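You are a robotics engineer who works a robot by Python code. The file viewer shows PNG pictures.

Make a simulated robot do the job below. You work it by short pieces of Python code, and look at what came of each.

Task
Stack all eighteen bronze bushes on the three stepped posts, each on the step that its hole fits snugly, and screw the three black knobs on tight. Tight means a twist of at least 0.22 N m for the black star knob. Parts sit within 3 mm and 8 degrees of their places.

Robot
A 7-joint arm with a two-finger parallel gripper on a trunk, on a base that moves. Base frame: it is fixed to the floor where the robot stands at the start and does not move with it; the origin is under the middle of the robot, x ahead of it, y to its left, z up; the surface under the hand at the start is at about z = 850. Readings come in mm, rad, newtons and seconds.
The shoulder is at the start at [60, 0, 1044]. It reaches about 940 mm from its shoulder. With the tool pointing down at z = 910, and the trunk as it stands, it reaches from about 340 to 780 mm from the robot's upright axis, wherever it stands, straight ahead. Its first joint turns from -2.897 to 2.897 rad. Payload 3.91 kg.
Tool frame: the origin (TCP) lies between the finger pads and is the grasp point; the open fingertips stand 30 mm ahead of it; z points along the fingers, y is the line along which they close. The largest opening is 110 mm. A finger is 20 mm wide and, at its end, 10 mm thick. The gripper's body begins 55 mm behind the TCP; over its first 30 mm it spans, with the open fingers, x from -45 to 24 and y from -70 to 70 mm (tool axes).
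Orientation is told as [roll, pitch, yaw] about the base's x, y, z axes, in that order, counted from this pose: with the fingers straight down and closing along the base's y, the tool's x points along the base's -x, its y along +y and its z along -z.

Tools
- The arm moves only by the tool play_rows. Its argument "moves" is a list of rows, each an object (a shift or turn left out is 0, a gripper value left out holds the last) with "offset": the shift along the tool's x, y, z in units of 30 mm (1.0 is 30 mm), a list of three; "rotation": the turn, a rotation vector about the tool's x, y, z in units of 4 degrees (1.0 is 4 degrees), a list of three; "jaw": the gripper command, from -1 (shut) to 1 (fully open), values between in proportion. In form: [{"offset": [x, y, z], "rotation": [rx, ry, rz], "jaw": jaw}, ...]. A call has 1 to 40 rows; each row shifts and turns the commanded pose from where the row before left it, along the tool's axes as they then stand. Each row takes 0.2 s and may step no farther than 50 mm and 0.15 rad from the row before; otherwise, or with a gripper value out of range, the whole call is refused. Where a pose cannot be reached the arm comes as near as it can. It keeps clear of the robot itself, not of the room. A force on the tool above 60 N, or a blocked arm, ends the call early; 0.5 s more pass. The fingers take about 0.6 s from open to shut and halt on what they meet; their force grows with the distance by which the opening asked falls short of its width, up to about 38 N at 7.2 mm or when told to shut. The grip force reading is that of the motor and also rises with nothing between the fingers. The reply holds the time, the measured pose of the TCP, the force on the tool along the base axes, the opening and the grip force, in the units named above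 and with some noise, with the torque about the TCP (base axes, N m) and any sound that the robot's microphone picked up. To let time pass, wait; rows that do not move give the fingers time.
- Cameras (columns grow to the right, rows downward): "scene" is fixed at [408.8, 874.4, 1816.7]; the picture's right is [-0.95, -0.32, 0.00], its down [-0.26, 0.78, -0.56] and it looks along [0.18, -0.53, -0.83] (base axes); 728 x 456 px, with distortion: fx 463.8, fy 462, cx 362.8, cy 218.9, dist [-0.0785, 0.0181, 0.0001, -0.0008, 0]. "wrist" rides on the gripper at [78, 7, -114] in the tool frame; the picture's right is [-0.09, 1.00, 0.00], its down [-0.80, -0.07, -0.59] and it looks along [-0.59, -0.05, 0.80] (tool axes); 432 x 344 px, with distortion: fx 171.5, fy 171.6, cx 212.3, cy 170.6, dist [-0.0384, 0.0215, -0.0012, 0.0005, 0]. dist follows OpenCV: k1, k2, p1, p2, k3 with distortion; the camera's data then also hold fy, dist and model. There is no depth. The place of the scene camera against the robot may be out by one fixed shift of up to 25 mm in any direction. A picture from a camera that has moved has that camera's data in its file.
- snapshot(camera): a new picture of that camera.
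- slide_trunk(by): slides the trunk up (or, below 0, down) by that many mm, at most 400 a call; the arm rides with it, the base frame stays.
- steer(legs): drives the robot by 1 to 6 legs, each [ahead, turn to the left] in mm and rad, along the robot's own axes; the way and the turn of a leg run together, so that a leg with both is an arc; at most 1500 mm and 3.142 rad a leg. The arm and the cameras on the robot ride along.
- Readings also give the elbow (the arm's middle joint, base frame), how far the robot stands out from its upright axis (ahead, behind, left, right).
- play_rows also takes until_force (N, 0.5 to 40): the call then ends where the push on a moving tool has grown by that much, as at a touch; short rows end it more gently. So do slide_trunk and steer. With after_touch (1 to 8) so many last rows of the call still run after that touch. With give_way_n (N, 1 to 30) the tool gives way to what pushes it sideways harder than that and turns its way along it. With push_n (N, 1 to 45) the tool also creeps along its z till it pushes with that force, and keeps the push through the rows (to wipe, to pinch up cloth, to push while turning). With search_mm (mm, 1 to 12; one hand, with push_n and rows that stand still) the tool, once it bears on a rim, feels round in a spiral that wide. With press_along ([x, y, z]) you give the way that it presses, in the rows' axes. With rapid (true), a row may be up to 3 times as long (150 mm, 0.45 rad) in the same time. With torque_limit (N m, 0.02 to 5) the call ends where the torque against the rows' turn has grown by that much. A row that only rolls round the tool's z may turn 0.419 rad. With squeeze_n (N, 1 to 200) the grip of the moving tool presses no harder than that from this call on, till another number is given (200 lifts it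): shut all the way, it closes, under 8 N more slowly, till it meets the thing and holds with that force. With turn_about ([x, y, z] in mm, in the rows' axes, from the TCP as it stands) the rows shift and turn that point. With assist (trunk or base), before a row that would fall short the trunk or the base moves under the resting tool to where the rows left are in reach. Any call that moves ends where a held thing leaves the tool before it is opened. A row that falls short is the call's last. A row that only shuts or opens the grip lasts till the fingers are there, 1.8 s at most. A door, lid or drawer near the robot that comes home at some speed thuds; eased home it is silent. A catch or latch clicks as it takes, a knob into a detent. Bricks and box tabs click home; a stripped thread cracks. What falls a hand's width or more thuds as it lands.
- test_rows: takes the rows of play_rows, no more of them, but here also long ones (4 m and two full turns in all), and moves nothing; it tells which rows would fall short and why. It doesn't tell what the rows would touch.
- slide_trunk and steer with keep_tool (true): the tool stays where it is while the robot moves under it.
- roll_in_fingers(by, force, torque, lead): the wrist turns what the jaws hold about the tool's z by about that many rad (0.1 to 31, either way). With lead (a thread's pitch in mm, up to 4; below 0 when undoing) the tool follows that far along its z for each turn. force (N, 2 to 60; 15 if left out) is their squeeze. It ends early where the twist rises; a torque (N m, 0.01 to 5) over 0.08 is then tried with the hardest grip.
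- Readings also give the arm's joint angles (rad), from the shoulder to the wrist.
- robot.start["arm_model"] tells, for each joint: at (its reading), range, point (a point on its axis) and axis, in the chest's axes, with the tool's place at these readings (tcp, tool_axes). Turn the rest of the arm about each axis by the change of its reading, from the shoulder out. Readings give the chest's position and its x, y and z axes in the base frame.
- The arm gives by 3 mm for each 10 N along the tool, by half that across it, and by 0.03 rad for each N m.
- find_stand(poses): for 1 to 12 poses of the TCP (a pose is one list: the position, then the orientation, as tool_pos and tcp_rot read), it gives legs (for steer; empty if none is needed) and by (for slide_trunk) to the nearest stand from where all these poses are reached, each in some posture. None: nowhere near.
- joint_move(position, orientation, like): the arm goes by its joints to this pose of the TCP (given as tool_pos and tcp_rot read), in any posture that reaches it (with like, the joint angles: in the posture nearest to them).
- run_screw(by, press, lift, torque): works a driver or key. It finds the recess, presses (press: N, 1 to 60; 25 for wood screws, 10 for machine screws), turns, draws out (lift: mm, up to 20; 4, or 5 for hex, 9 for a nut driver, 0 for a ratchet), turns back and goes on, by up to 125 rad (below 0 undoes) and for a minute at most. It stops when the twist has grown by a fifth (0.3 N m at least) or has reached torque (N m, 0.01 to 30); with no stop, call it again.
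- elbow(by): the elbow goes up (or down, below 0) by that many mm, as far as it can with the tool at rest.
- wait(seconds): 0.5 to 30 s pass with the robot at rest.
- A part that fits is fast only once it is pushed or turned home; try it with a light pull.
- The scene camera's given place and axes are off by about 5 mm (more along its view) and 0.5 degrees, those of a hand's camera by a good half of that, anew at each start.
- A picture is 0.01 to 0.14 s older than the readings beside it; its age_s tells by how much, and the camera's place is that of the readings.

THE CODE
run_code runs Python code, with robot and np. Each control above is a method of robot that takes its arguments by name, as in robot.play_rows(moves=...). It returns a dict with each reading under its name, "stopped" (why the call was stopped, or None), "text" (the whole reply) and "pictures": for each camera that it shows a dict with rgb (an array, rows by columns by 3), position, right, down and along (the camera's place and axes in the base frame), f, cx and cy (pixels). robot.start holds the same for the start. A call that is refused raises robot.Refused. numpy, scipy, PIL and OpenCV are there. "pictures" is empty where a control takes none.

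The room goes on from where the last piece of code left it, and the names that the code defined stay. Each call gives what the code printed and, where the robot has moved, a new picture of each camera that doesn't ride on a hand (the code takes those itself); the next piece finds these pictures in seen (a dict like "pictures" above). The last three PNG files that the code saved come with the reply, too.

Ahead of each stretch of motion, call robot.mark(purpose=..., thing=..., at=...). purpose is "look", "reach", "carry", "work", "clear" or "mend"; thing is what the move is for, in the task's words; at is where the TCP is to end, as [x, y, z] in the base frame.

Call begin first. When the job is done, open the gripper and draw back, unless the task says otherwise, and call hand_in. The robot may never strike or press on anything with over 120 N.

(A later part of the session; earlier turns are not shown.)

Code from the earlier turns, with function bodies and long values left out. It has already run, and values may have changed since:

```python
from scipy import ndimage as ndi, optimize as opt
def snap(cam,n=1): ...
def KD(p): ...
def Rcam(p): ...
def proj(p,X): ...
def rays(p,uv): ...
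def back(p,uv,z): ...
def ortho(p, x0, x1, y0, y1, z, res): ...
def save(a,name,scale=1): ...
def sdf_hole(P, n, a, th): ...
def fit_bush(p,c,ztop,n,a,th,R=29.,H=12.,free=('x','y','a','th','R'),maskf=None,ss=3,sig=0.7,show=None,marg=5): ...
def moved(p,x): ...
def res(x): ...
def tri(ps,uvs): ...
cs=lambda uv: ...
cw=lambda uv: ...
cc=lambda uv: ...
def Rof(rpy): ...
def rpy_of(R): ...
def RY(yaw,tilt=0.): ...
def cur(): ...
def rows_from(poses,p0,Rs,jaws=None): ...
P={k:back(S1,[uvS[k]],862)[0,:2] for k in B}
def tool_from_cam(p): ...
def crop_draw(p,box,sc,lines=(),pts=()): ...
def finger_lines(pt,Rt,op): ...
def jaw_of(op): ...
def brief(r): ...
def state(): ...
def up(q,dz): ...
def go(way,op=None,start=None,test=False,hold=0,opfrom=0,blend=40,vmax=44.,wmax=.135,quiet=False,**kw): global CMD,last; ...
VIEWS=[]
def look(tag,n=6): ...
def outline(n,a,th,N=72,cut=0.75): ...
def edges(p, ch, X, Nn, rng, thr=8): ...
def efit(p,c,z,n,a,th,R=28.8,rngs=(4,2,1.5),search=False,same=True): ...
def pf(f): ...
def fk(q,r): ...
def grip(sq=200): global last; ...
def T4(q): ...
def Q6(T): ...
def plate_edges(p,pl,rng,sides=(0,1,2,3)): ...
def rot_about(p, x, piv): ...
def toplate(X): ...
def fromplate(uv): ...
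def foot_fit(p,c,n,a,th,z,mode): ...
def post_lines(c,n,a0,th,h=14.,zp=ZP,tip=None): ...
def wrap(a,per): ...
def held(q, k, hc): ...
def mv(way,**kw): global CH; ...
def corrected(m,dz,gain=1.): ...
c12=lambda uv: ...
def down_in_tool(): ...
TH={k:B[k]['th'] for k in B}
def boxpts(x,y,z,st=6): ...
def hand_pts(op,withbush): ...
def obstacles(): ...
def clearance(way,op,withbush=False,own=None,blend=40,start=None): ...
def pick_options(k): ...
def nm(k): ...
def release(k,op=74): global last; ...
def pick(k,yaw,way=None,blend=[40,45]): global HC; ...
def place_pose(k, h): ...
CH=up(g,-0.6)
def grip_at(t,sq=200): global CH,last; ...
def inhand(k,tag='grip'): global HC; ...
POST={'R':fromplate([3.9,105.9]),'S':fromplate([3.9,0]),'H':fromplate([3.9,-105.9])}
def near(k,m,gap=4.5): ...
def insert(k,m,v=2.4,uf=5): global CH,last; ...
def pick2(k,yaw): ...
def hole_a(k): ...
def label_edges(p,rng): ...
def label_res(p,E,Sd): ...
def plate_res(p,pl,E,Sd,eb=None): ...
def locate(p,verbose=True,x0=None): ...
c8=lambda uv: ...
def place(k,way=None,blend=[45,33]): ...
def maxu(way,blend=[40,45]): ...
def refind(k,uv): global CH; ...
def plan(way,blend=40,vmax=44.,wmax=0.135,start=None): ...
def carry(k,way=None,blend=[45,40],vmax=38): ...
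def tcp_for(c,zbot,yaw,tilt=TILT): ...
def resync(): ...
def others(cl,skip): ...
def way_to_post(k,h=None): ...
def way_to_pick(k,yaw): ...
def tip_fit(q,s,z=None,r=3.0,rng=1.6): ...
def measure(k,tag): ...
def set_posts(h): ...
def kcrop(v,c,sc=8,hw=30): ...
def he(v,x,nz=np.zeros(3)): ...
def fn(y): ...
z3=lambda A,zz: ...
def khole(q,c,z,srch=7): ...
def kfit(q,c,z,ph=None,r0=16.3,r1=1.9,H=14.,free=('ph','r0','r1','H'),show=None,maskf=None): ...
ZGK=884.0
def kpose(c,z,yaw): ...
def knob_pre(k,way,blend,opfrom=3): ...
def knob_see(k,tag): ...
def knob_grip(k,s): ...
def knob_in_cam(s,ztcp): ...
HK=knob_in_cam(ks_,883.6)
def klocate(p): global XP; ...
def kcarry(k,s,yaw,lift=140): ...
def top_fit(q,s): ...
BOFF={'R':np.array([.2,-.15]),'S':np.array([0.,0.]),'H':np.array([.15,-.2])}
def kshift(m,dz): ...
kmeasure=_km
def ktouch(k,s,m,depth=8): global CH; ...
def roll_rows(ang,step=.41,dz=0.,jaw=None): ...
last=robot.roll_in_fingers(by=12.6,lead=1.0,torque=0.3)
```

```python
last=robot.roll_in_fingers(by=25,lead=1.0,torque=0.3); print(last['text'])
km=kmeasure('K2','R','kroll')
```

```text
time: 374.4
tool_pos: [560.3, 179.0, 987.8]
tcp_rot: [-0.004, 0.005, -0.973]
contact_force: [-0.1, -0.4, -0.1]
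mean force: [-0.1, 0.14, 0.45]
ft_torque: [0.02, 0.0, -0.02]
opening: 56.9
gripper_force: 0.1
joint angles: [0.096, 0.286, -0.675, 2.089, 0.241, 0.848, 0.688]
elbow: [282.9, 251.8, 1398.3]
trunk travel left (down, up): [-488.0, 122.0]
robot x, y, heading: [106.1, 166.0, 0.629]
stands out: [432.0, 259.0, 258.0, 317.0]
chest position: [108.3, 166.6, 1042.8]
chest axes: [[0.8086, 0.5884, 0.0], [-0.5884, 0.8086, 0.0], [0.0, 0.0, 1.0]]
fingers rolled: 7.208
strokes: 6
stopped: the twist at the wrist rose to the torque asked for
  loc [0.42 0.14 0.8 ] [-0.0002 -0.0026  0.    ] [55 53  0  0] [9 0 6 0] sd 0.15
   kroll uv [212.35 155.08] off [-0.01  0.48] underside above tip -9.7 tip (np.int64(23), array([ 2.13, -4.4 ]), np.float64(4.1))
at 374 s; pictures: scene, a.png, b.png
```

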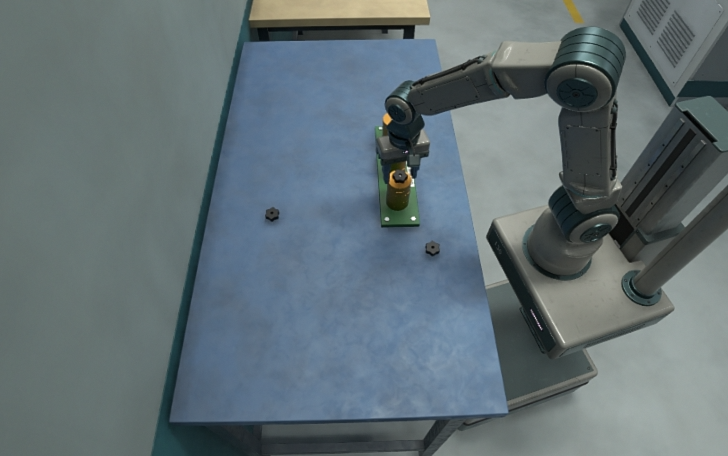

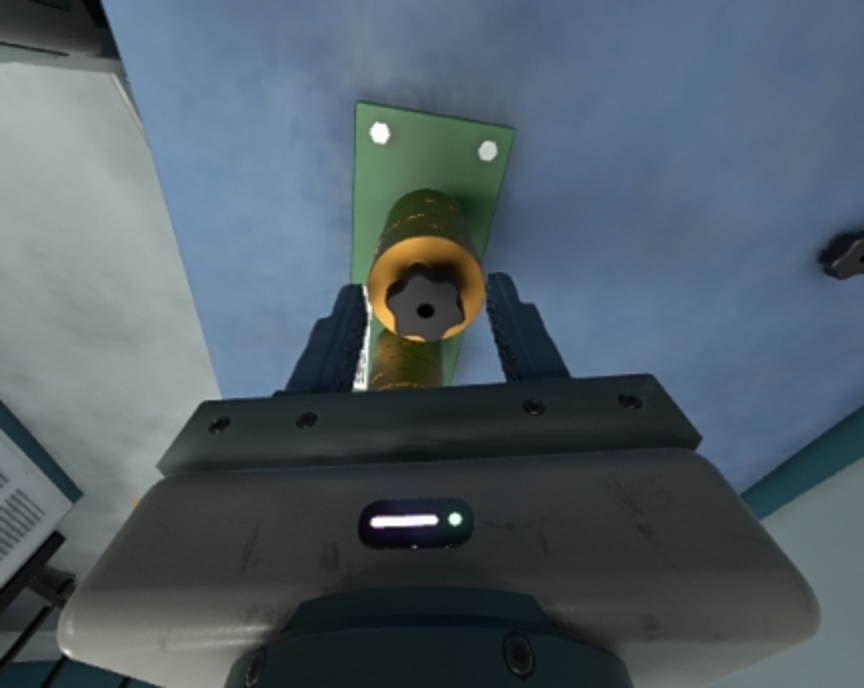

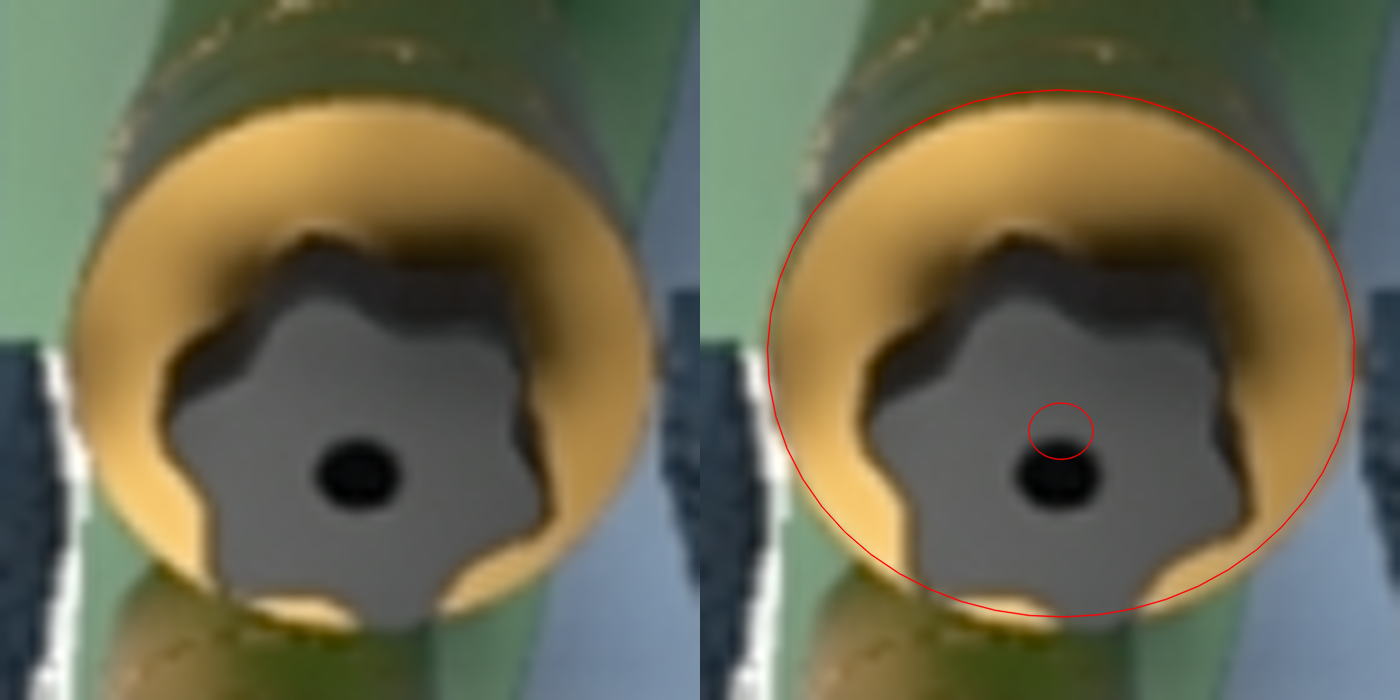

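```python
def kangle(m):
    q=m['q']; z=(q['position']+Rcam(q)@HK)[2]; return kfit(q,m['c'],z,free=('ph','r0'),H=13.4)['ph']
a0=kangle(km)
grip()
last=robot.play_rows(moves=[dict(rotation=[0,0,.005/np.radians(4)])]*14,torque_limit=.27); brief(last); print(last['text'][-200:])
km=kmeasure('K2','R','kcheck'); print(a0,kangle(km))
```

```text
t 375.4 pos [560.3, 179.0, 987.8] rot [-0.004, 0.005, -0.971] F [-1.8, -0.1, 1.3] T [0.12, 0.03, -0.05] op 36.8 gf 37.9 stop None
t 376.7 pos [560.3, 179.0, 987.8] rot [-0.002, 0.005, -0.982] F [-1.3, 0.9, 0.2] T [0.15, -0.35, 0.04] op 36.8 gf 38.8 stop stopped in row 4: the torque grew by the amount asked; the commanded pose is now the measured one
n: [108.2, 166.6, 1042.8]
chest axes: [[0.8085, 0.5885, 0.0], [-0.5885, 0.8085, 0.0], [0.0, 0.0, 1.0]]
stopped in row 4: the torque grew by the amount asked; the commanded pose is now the measured one
  loc [-0.11  0.65  0.09] [ 0.0006 -0.0022 -0.0003] [55 54  0  0] [0 0 7 0] sd 0.12
   kcheck uv [212.4  155.12] off [-0.05  0.21] underside above tip -9.7 tip (np.int64(8), array([ 0.92, -3.  ]), np.float64(3.01))
0.239 0.231
at 377 s; pictures: scene, a.png, b.png
```

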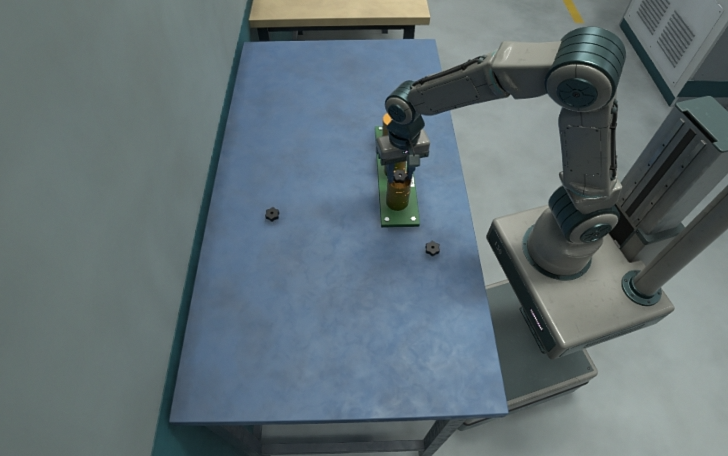

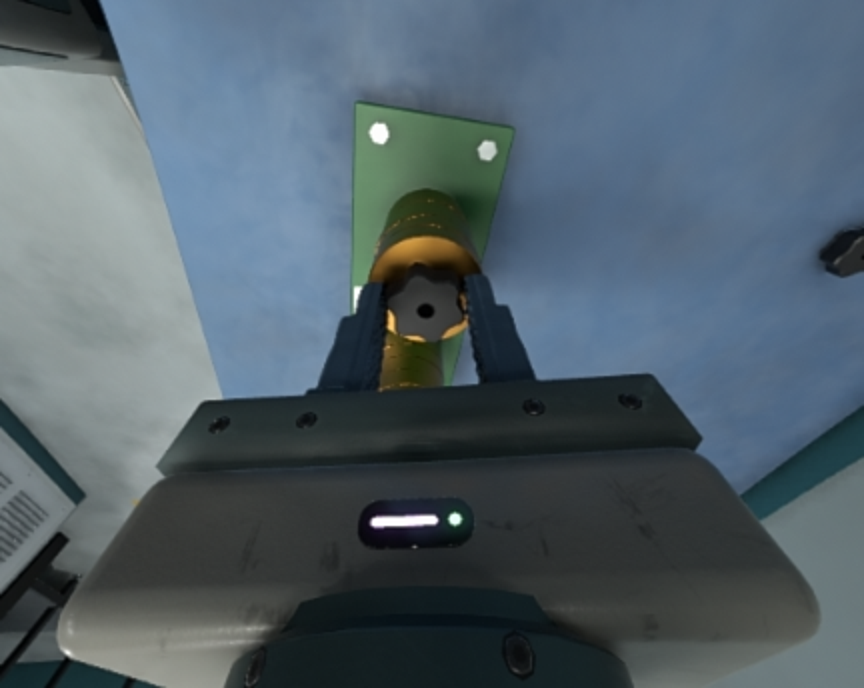

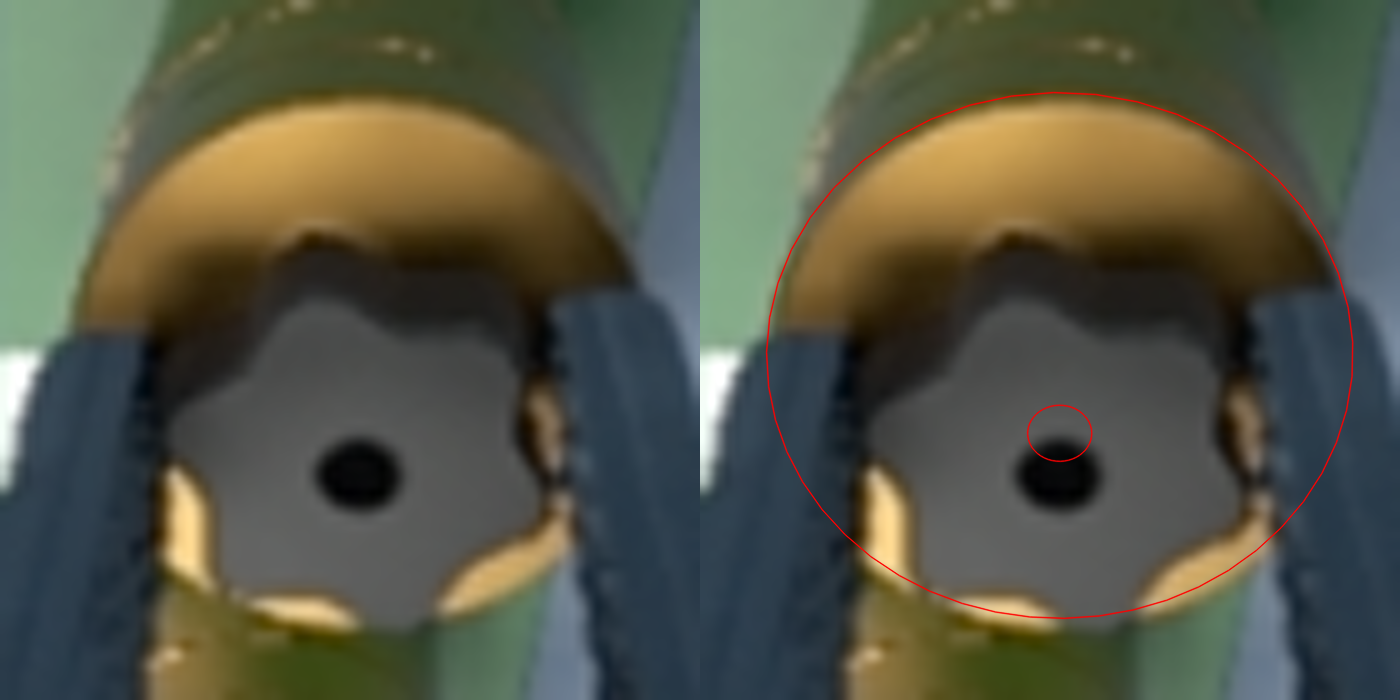

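```python
pt,Rt=tool_from_cam(VIEWS[-1]); CH=(state()+np.r_[pt,rpy_of(Rt)])/2; print(CH)
KON={'R'}
_obs=obstacles
def obstacles(): return _obs()+[(s+'post',POST[s],18.3,971.5) for s in KON]
release('K2',52)
k='K1'; yaw=TH[k]; a=CH.copy(); a[2]=1035; a[3:5]=0; g=kpose(P[k]+[0,1],ZGK,yaw)
ks_=knob_pre(k,[a,up(g,115),up(g,32)],[25,45])
z1=(ks_['pt'][2]+last['tool_pos'][2])/2-CH[2]
ks_=knob_grip(k,ks_); ztcp=(z1+CH[2]+(ks_['pt'][2]+last['tool_pos'][2])/2)/2; HK=knob_in_cam(ks_,ztcp); print(ztcp,HK)
km=kcarry(k,'S',2.40)
```

```text
[560.8539 179.0126 988.2092  -0.0031   0.0039  -0.9801]
t 377.0 pos [560.3, 179.0, 987.7] rot [0.0, 0.005, -0.982] F [1.1, -0.1, -0.6] T [0.0, -0.01, -0.01] op 51.7 gf 0.1 stop None
clear {'Rpost': 6.0, 'K1': 20.1, 'Spost': 65.9, 'Hpost': 169.4}
t 381.1 pos [441.9, 284.9, 917.2] rot [0.003, 0.002, 0.827] F [-0.9, 0.0, -0.3] T [0.01, -0.01, 0.0] op 51.7 gf 0.0 stop None
   err [0.704, 0.973, 1.2, 0.003, 0.002, 0.005]
[-0.047, 0.175, -0.417, 2.487, 0.15, 0.501, -0.691]
   pre [441.46 285.49] hole 3.95 {'x': 441.46, 'y': 285.494, 'ph': 0.816, 'r0': 16.623, 'r1': 1.9, 'H': 13.4, 'cost': 4.115} in tool [ 0.34 -0.22 51.15] uv [211.85 137.02] tcp by cam [441.6 285.8 918. ]
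t 382.3 pos [440.1, 284.8, 882.5] rot [0.005, 0.005, 0.814] F [0.8, 0.0, 0.2] T [0.01, 0.0, -0.01] op 51.7 gf 0.1 stop None
   err [-0.915, 1.19, 0.077, 0.005, 0.005, 0.002]
   at [440.6  284.34] hole 3.97 {'x': 440.596, 'y': 284.345, 'ph': 0.832, 'r0': 16.555, 'r1': 1.9, 'H': 13.4, 'cost': 6.344} in tool [-0.77 -0.09 16.9 ] uv [212.07 154.67] tcp by cam [440.1 283.9 883.7]
t 383.3 pos [440.3, 283.1, 884.2] rot [0.0, -0.002, 0.818] F [0.5, -0.7, 0.9] T [0.01, 0.01, 0.02] op 36.4 gf 38.4 stop None
   grip [441.57 283.24] hole 3.93 {'x': 441.571, 'y': 283.239, 'ph': 0.833, 'r0': 16.311, 'r1': 1.9, 'H': 13.4, 'cost': 9.28} in tool [-0.09  0.17 16.45] uv [212.29 154.26] tcp by cam [441.6 283.  883.2]
883.8614594294318 [ -0.0061 -14.7134 154.5034]
clear {'Rpost': 27.9, 'Spost': 36.7, 'Hpost': 75.5}
t 387.8 pos [599.6, 81.2, 1026.4] rot [0.002, 0.0, 2.403] F [0.5, 0.2, -0.5] T [-0.01, -0.01, 0.0] op 36.4 gf 38.2 stop None
   err [-0.238, -0.127, -0.6, 0.002, 0.0, 0.003]
[0.396, 0.349, -0.609, 1.861, 0.232, 1.002, -2.876] [6.283, -0.175]
  loc [ 1.9  -2.08  0.37] [ 0.0048 -0.0007  0.0026] [101  27   0   0] [17  0  0 22] sd 0.14
   kover uv [212.31 154.27] off [-2.31  1.74] underside above tip 29.4 tip None
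at 388 s; pictures: scene, a.png, b.png
```

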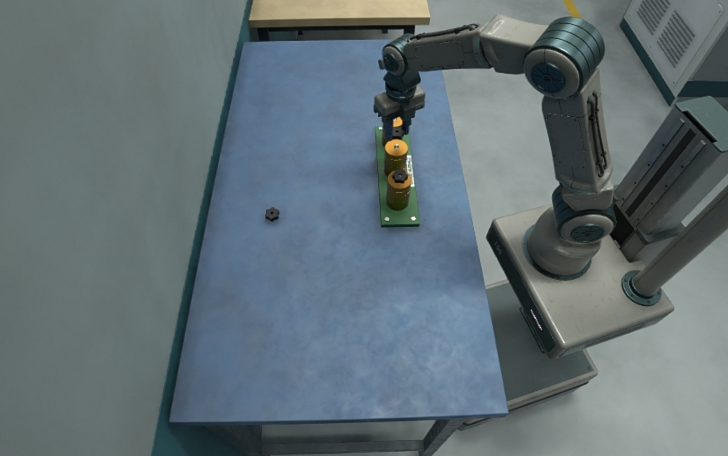

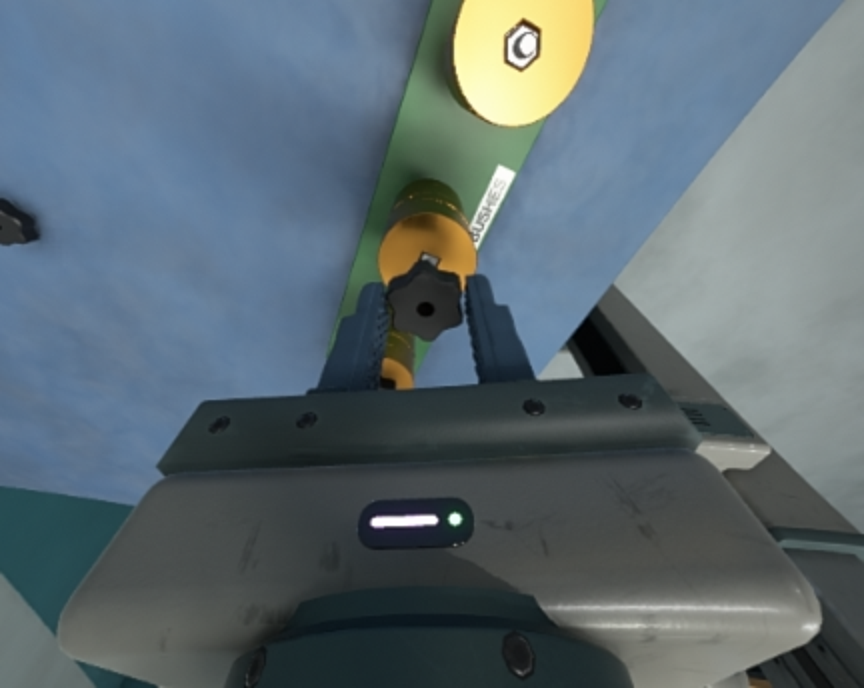

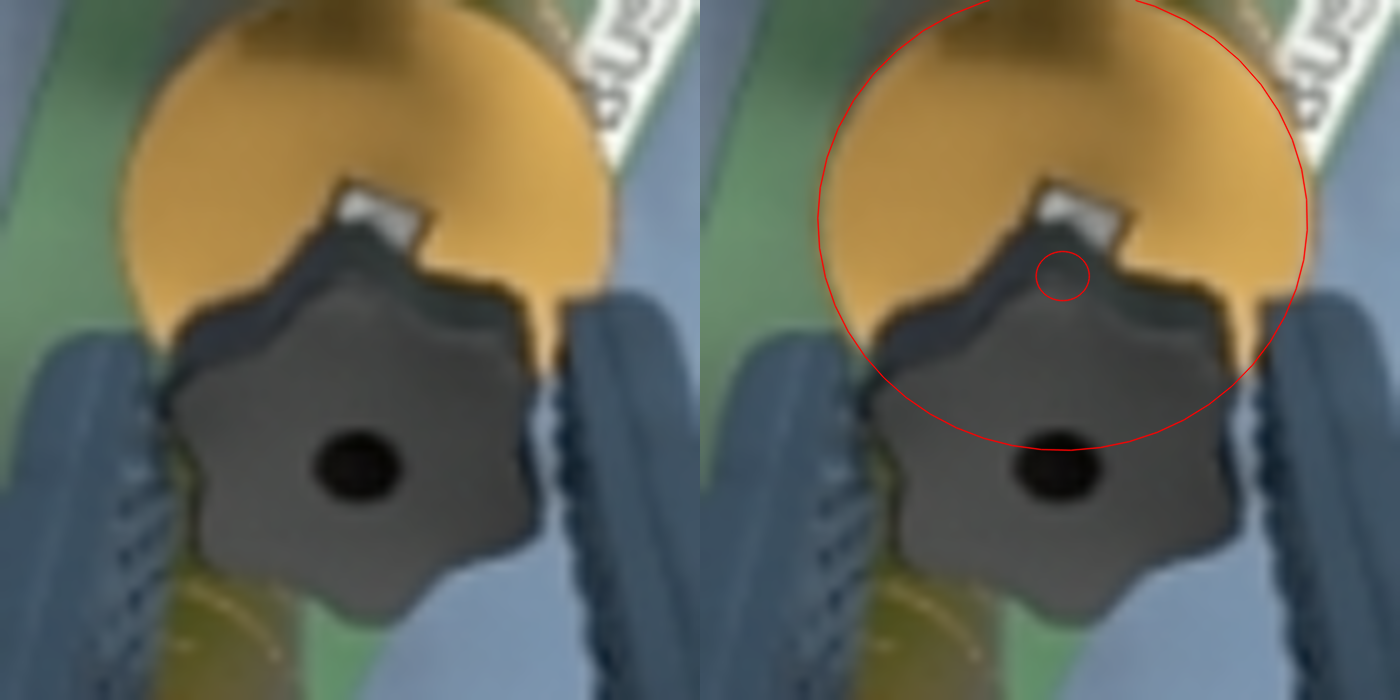

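```python
def kset(k,s,km):
    cb,rb,n_=top_fit(km['q'],s); kc=.8*(cb-BOFF[s]-POST[s]); print('top',kc.round(2),round(rb,2),n_); assert n_>70 and np.linalg.norm(kc)<1.5
    km['d']=km['d']+kc
    mv([kshift(km,3.5-km['h'])],vmax=15,hold=1); m=kmeasure(k,s,'knear'); m['d']=m['d']+kc; print(m['d']); assert np.linalg.norm(m['d'])<2.5
    m=ktouch(k,s,m); print('off',m['d']+kc); return m,kc
km,kc=kset('K1','S',km); assert np.linalg.norm(km['d']+kc)<1.3 and last['stopped']
robot.mark(purpose='work',thing='black knob',at=[*POST['S'],988])
last=robot.play_rows(moves=[{}]*2+roll_rows(5.4,.3)+[{}]*2,push_n=5,torque_limit=.15); brief(last); print(last['mean force'],last['joint angles'],last.get('heard'))
km=kmeasure('K1','S','kturn')
```

```text
top [-0.03 -0.52] 28.61 81
t 389.0 pos [597.9, 82.7, 1001.9] rot [0.004, -0.002, 2.401] F [0.1, 0.3, -0.5] T [0.0, 0.0, -0.01] op 36.4 gf 38.5 stop None
   err [0.398, 0.161, 0.802, 0.004, -0.002, 0.001]
  loc [ 1.38 -1.66  1.12] [ 0.0057 -0.0003  0.001 ] [90 35  0  0] [17  0  0 22] sd 0.13
   knear uv [212.33 154.27] off [ 0.2  -0.12] underside above tip 2.7 tip None
[ 0.1724 -0.6464]
t 391.8 pos [598.2, 83.5, 994.2] rot [0.002, -0.002, 2.401] F [-0.4, -0.4, 0.7] T [-0.01, -0.03, -0.01] op 36.4 gf 38.1 stop stopped in row 12: the force on the tool changed by as much as was asked; the commanded pose now lies on the row's line, as far along as the tool got
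   err [0.525, 1.607, 3.821, 0.002, -0.002, 0.001]
0.0, 1.0]]
stopped in row 12: the force on the tool changed by as much as was asked; the commanded pose now lies on the row's line, as far along as the tool got
  loc [ 1.55 -3.07  0.52] [ 0.0071 -0.0001  0.001 ] [84 39  0  0] [17  0  0 22] sd 0.15
   ktouch uv [212.31 154.19] off [0.3  1.15] underside above tip -4.3 tip (np.int64(13), array([-0.87, -0.22]), np.float64(3.0))
off [0.2709 0.6237]
t 396.8 pos [596.2, 82.4, 992.5] rot [0.002, -0.001, -2.992] F [-1.2, -2.3, 5.3] T [-0.04, 0.02, 0.04] op 36.4 gf 37.9 stop None
[-1.57, -2.19, 4.75] [-0.086, 0.981, -1.536, 1.915, 1.012, 1.353, 1.866] None
  loc [ 2.88 -0.99  1.18] [ 0.0043  0.002  -0.0015] [ 0 27 17 40] [ 9  0  0 22] sd 0.16
   kturn uv [212.38 154.18] off [0.3  0.92] underside above tip -5.3 tip (np.int64(7), array([-0.26, -0.21]), np.float64(3.0))
at 397 s; pictures: scene, a.png, b.png
```

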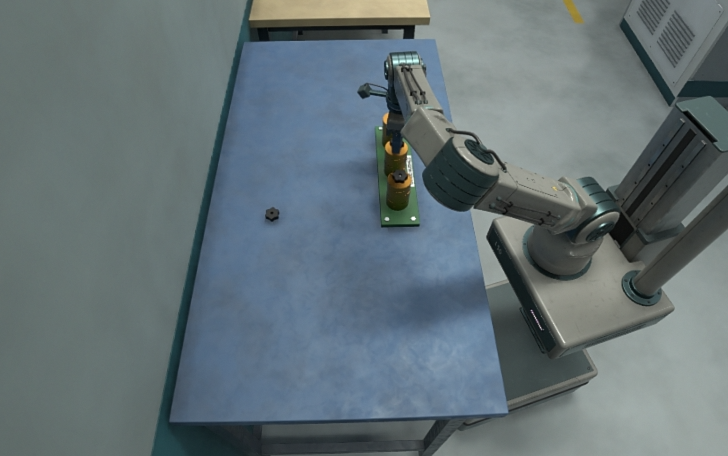

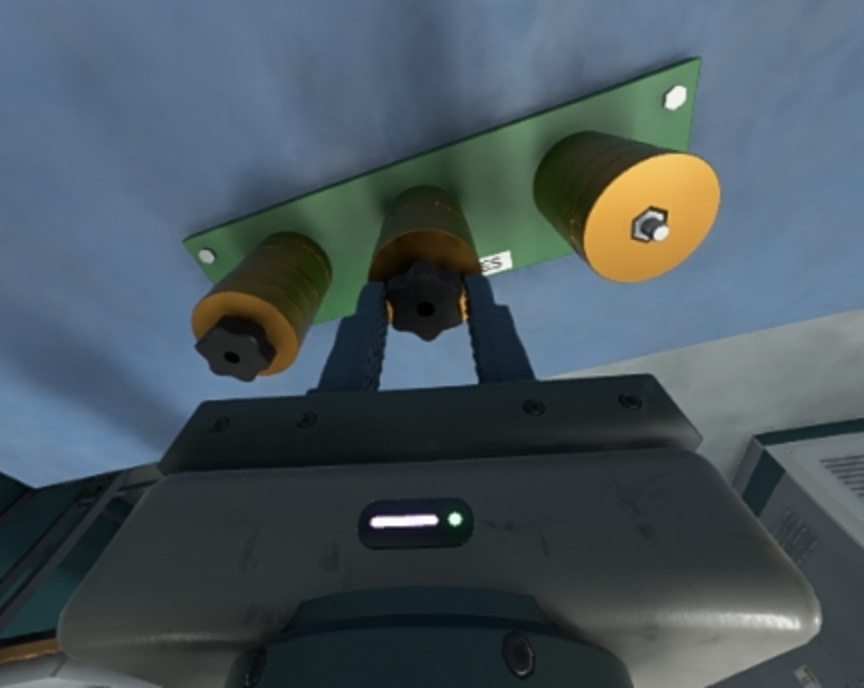

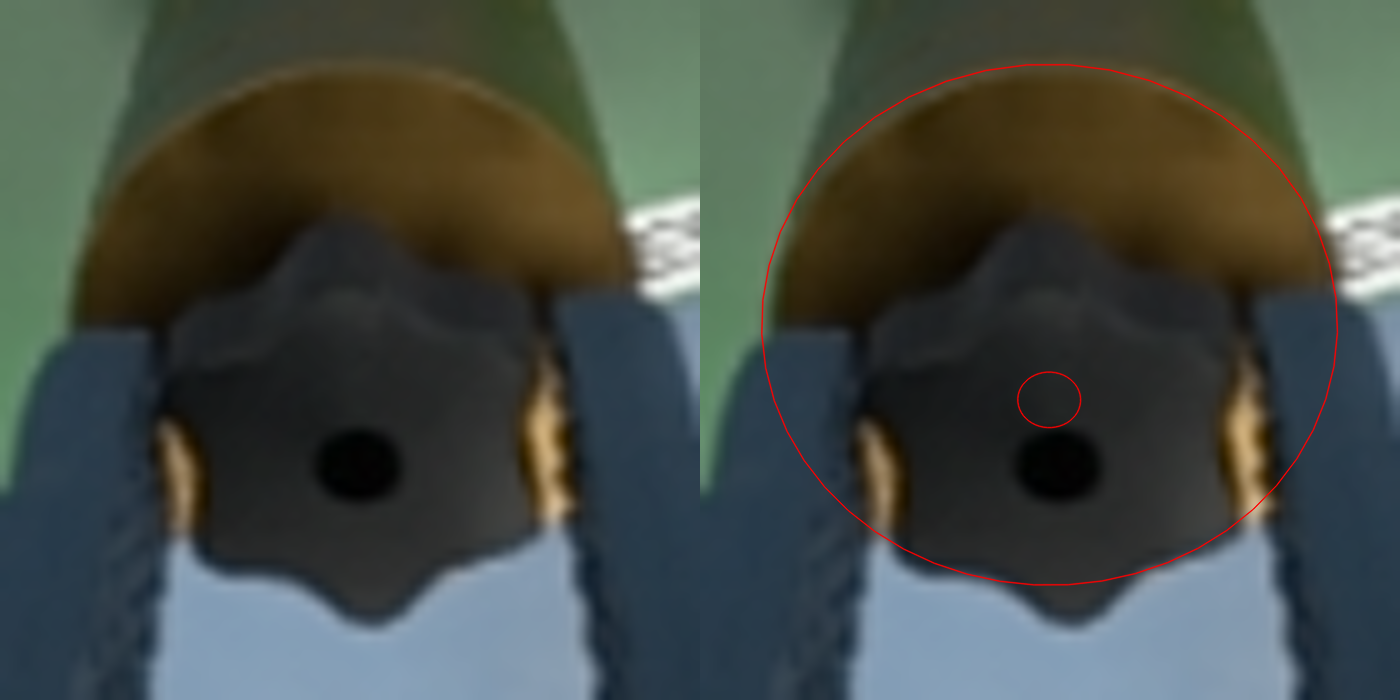

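```python
print(last['elbow']); h0=km['h']
last=robot.play_rows(moves=[dict(offset=[0,0,-1.0/30])]*3+[{}]*2); brief(last); print(last['mean force'])
km=kmeasure('K1','S','kpull'); assert km['h']<h0+.8 and last['mean force'][2]<-1.0
last=robot.roll_in_fingers(by=28,lead=1.0,torque=0.3); print(last['text'])
km=kmeasure('K1','S','kroll')
```

```text
[419.8, 382.4, 1253.1]
t 397.8 pos [596.3, 82.4, 992.5] rot [0.002, -0.001, -2.992] F [-1.5, -3.3, -5.1] T [-0.01, -0.02, -0.02] op 36.4 gf 37.7 stop None
[-1.84, -3.15, -4.94]
  loc [ 2.86 -1.1   1.05] [ 0.0045  0.003  -0.0013] [ 0 27 17 40] [ 9  0  0 22] sd 0.17
   kpull uv [212.33 154.19] off [0.21 0.98] underside above tip -5.3 tip (np.int64(7), array([-0.16, -0.57]), np.float64(3.0))
time: 450.8
tool_pos: [597.3, 80.2, 988.0]
tcp_rot: [-0.004, 0.002, -0.974]
contact_force: [0.1, 0.5, -0.4]
mean force: [-0.05, 0.47, -0.34]
ft_torque: [0.01, 0.01, -0.03]
opening: 56.6
gripper_force: 0.1
joint angles: [0.412, 0.403, -0.595, 1.915, 0.281, 0.913, 0.456]
elbow: [333.7, 223.3, 1378.5]
trunk travel left (down, up): [-488.0, 122.0]
robot x, y, heading: [106.1, 166.0, 0.629]
stands out: [403.0, 259.0, 258.0, 415.0]
chest position: [107.1, 166.9, 1042.5]
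chest axes: [[0.8086, 0.5884, 0.0], [-0.5884, 0.8086, 0.0], [0.0, 0.0, 1.0]]
fingers rolled: 19.984
strokes: 9
stopped: the twist at the wrist rose to the torque asked for
  loc [ 0.74 -2.29 -0.82] [ 0.0015 -0.0021  0.0013] [66 24  0  0] [23  0 22  3] sd 0.10
   kroll uv [212.41 155.11] off [0.44 0.16] underside above tip -10.5 tip None
at 451 s; pictures: scene, a.png, b.png
```

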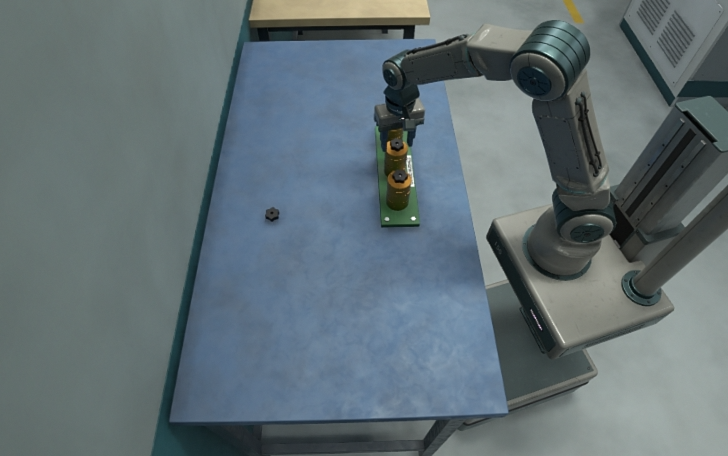

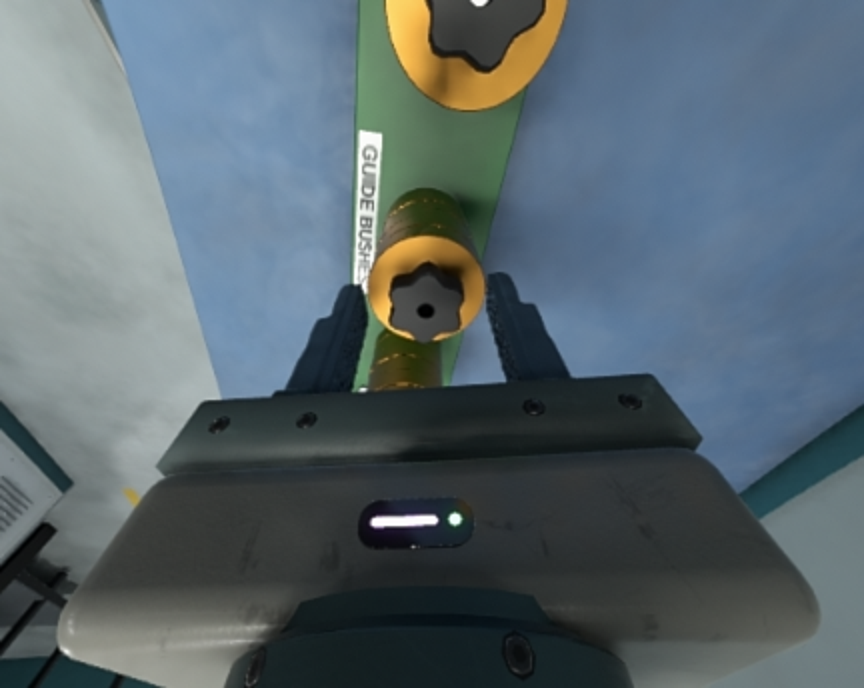

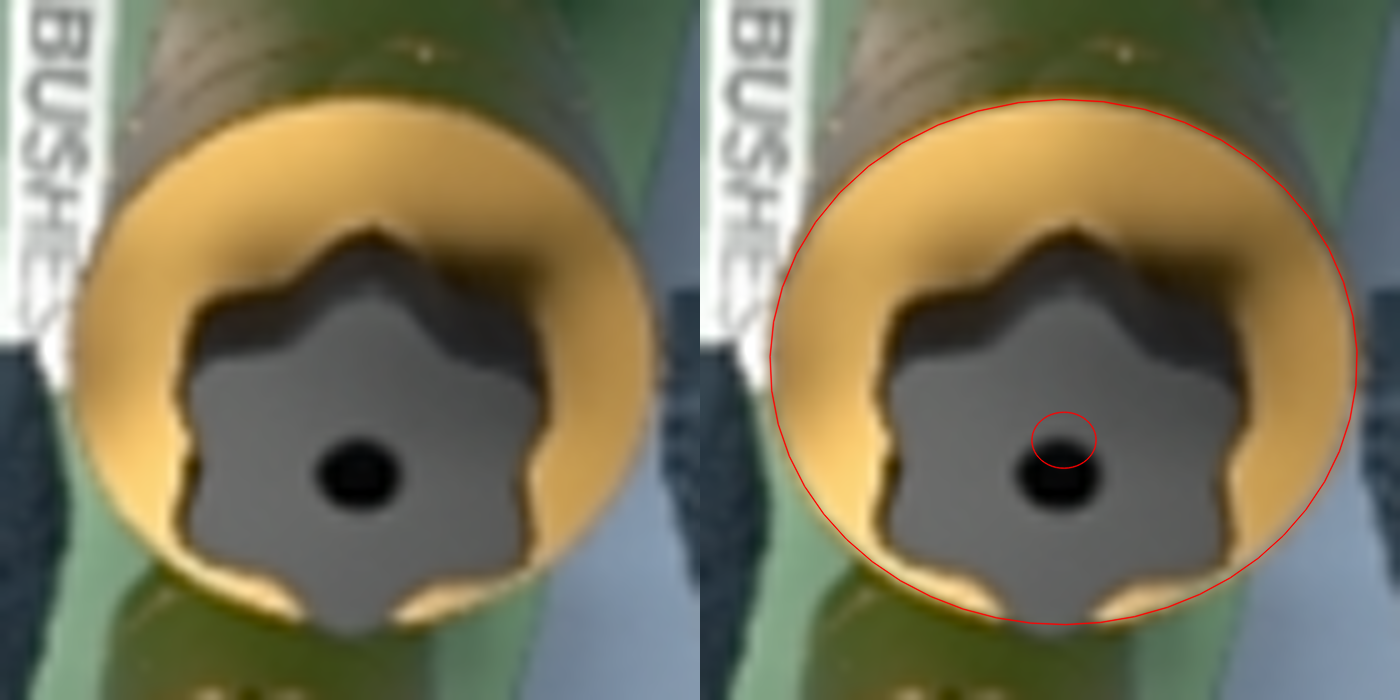

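```python
pt,Rt=tool_from_cam(VIEWS[-1]); CH=(state()+np.r_[pt,rpy_of(Rt)])/2; print(CH); KON.add('S')
k='K3'; yaw=TH[k]; a=CH.copy(); a[2]=1035; a[3:5]=0; g=kpose(P[k]+[0,1],ZGK,yaw)
ks_=knob_pre(k,[a,up(g,90),up(g,32)],[25,40])
z1=(ks_['pt'][2]+last['tool_pos'][2])/2-CH[2]
ks_=knob_grip(k,ks_); ztcp=(z1+CH[2]+(ks_['pt'][2]+last['tool_pos'][2])/2)/2; HK=knob_in_cam(ks_,ztcp); print(ztcp,HK)
km=kcarry(k,'H',2.15,lift=90)
```

```text
[597.6281  81.6443 988.5232  -0.0033   0.0021  -0.972 ]
clear {'Spost': 5.8, 'K3': 20.1, 'Rpost': 62.3, 'Hpost': 67.7}
t 454.8 pos [848.1, 320.5, 916.9] rot [-0.001, 0.002, 0.82] F [-0.3, -0.5, -0.2] T [-0.04, 0.02, 0.0] op 52.1 gf 0.1 stop None
   err [-0.6, 0.7, 0.9, -0.001, 0.002, 0.0]
[0.424, 1.098, -0.101, 0.759, 0.093, 1.29, -0.688]
   pre [850.07 321.12] hole 3.91 {'x': 850.068, 'y': 321.116, 'ph': 0.854, 'r0': 16.483, 'r1': 1.9, 'H': 13.4, 'cost': 3.771} in tool [-1.58 -0.05 49.42] uv [212.17 139.38] tcp by cam [849.  320.  916.2]
t 456.0 pos [848.2, 322.4, 882.1] rot [0.002, 0.004, 0.851] F [-0.2, 0.0, 0.2] T [0.01, 0.01, 0.0] op 52.1 gf 0.0 stop None
   err [-1.61, 1.467, -1.342, 0.002, 0.004, -0.0]
   at [848.71 319.99] hole 3.90 {'x': 848.712, 'y': 319.989, 'ph': 0.849, 'r0': 16.445, 'r1': 1.9, 'H': 13.4, 'cost': 6.986} in tool [ 1.71  0.11 15.26] uv [212.04 153.21] tcp by cam [850.  321.2 882.1]
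t 456.7 pos [848.9, 321.6, 882.2] rot [0.002, 0.004, 0.851] F [-1.0, -0.2, 0.4] T [0.01, 0.0, -0.03] op 41.8 gf 0.0 stop None
   err [0.147, 1.696, -1.242, 0.002, 0.004, -0.0]
t 457.3 pos [849.1, 321.6, 882.2] rot [0.002, 0.004, 0.851] F [0.1, 0.6, 0.7] T [0.02, -0.02, -0.02] op 36.5 gf 38.0 stop None
   grip [849.54 320.74] hole 3.91 {'x': 849.54, 'y': 320.739, 'ph': 0.837, 'r0': 16.577, 'r1': 1.9, 'H': 13.4, 'cost': 7.014} in tool [ 0.08  0.2  15.05] uv [212.31 154.9 ] tcp by cam [849.8 320.7 881.8]
883.0115235558587 [  0.0089 -14.0819 153.9123]
clear {'Hpost': 36.4, 'Spost': 48.9, 'Rpost': 118.2}
t 461.1 pos [637.6, -17.4, 1026.3] rot [0.0, 0.0, 2.149] F [0.5, -0.8, -0.1] T [0.0, 0.02, 0.0] op 36.5 gf 37.8 stop None
   err [0.323, 0.656, -0.7, 0.0, 0.0, -0.001]
[1.124, 0.463, 0.093, 1.611, -0.047, 1.07, -2.539] [6.283, -0.524]
  loc [ 2.14 -3.4   1.02] [ 0.0014 -0.0019  0.0013] [61 42  0  0] [0 0 7 0] sd 0.11
   kover uv [212.35 154.83] off [-1.08  0.36] underside above tip 30.1 tip (np.int64(14), array([-0.05, -0.88]), np.float64(3.01))
at 461 s; pictures: scene, a.png, b.png
```

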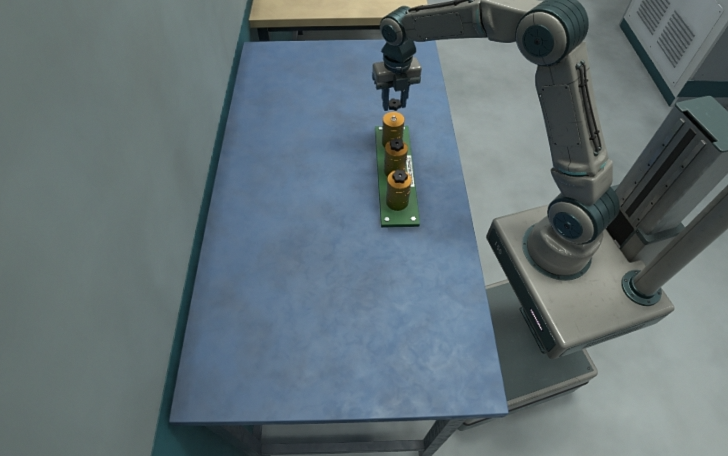

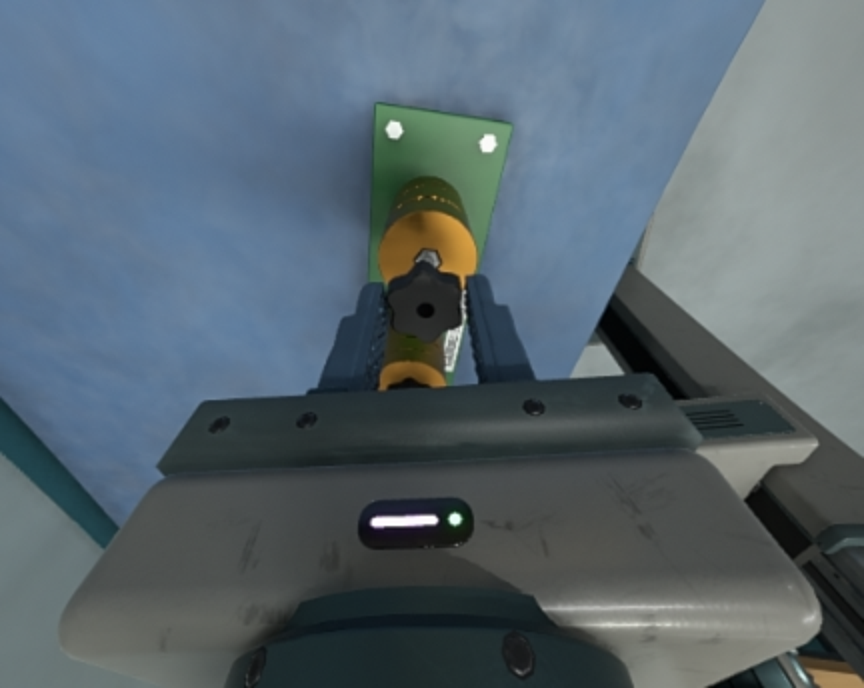

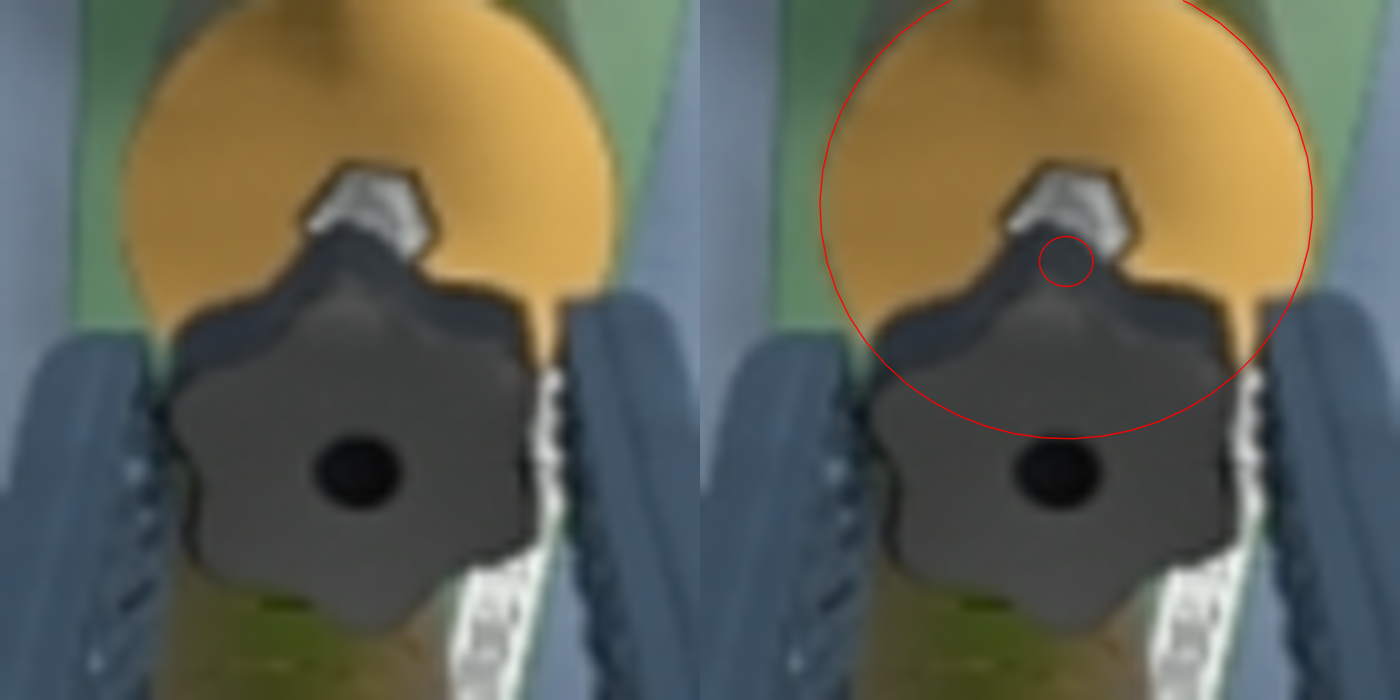

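```python
def plate_edges(p,pl,rng,sides=(0,1,2,3)):
    im=p['rgb']; ch=ndi.spline_filter(im[...,1]*1.0-im[...,2],3); rr=im[...,0]*1.0-im[...,1]
    U=np.array([np.cos(pl['al']),np.sin(pl['al']),0]); V=np.array([-U[1],U[0],0]); C=np.r_[pl['c'],pl['z']]
    E=[];Sd=[]
    for i,(nn,tt,d,l) in enumerate([(U,V,pl['hw'],pl['hl']),(-U,V,pl['hw'],pl['hl']),(V,U,pl['hl'],pl['hw']),(-V,U,pl['hl'],pl['hw'])]):
        if i not in sides or (p['position']-C)@nn>d+15: continue
        s=np.arange(-l+5,l-4,2. if i<2 else 1.); X=C+nn*d+s[:,None]*tt; Nn=np.tile(nn,(len(s),1))
        e,ok=edges(p,ch,X,Nn,rng,thr=4)
        t=proj(p,X+tt)-proj(p,X); m=np.c_[t[:,1],-t[:,0]]; m/=np.linalg.norm(m,axis=1)[:,None]; m*=np.sign((m*(proj(p,X+nn)-proj(p,X))).sum(1))[:,None]
        f=lambda A,k:ndi.map_coordinates(A,(e+k*m).T[::-1],order=1,mode='nearest')
        gb=im[...,1]*1.0-im[...,2]
        ok&=(f(gb,-2.5)>14)&(f(gb,-4)>16)&(f(gb,3)<-12)&(f(rr,-3)<-12)&(f(rr,3)<0)&(f(im[...,1],3)>0.7*f(im[...,1],-3))
        ok=ndi.binary_erosion(ok,iterations=2)
        E.append(e[ok]); Sd.append(np.full(ok.sum(),i))
    return np.concatenate(E),np.concatenate(Sd)
km=kmeasure('K3','H','kover')
km,kc=kset('K3','H',km); assert np.linalg.norm(km['d']+kc)<1.3 and last['stopped']
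robot.mark(purpose='work',thing='black knob',at=[*POST['H'],988])
last=robot.play_rows(moves=[{}]*2+roll_rows(5.2,.3)+[{}]*2,push_n=5,torque_limit=.15); brief(last); print(last['mean force'],last['joint angles'],last.get('heard'))
km=kmeasure('K3','H','kturn')
```

```text
loc [ 2.01 -3.15  1.04] [ 0.0002 -0.0025  0.0008] [61 42  0 45] [0 0 7 0] sd 0.11
   kover uv [212.32 154.84] off [-0.92 -0.11] underside above tip 30.0 tip (np.int64(12), array([-0.22, -0.5 ]), np.float64(3.01))
top [-0.4   0.32] 28.59 104
t 462.1 pos [636.3, -17.7, 999.7] rot [0.0, 0.0, 2.149] F [0.4, -0.7, 0.8] T [0.02, -0.02, 0.03] op 36.5 gf 37.8 stop None
   err [0.34, 0.148, -0.828, 0.0, 0.0, -0.001]
  loc [ 2.77 -4.05  1.  ] [ 0.0014 -0.0018  0.0004] [54 42  0 43] [5 0 0 0] sd 0.08
   knear uv [212.32 154.82] off [-0.91  1.32] underside above tip 3.4 tip None
[-1.3027  1.638 ]
t 464.7 pos [635.5, -15.4, 994.0] rot [0.0, 0.0, 2.149] F [0.0, 0.1, 0.5] T [-0.02, -0.04, 0.01] op 36.5 gf 38.0 stop stopped in row 10: the force on the tool changed by as much as was asked; the commanded pose now lies on the row's line, as far along as the tool got
   err [0.843, 0.809, 4.917, 0.0, 0.0, -0.001]
0.0, 1.0]]
stopped in row 10: the force on the tool changed by as much as was asked; the commanded pose now lies on the row's line, as far along as the tool got
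  loc [ 2.02 -4.84  0.03] [ 0.0021 -0.0017  0.0009] [53 41  0 34] [6 0 0 0] sd 0.10
   ktouch uv [212.3  154.75] off [ 0.47 -0.65] underside above tip -4.4 tip (np.int64(7), array([-0.32,  1.42]), np.float64(3.0))
off [ 0.0762 -0.3284]
t 469.4 pos [634.7, -16.2, 991.9] rot [0.0, -0.003, -3.045] F [-2.2, 0.3, 3.8] T [0.03, 0.05, 0.05] op 36.5 gf 38.0 stop None
[-1.64, -1.28, 3.69] [0.365, 0.738, -1.04, 1.66, 0.684, 1.157, 2.089] None
  loc [ 0.95 -2.12  1.57] [ 0.0002 -0.0014  0.0018] [ 0 14  5 84] [9 0 0 0] sd 0.11
   kturn uv [212.28 154.75] off [ 0.56 -0.31] underside above tip -5.0 tip None
at 469 s; pictures: scene, a.png, b.png
```

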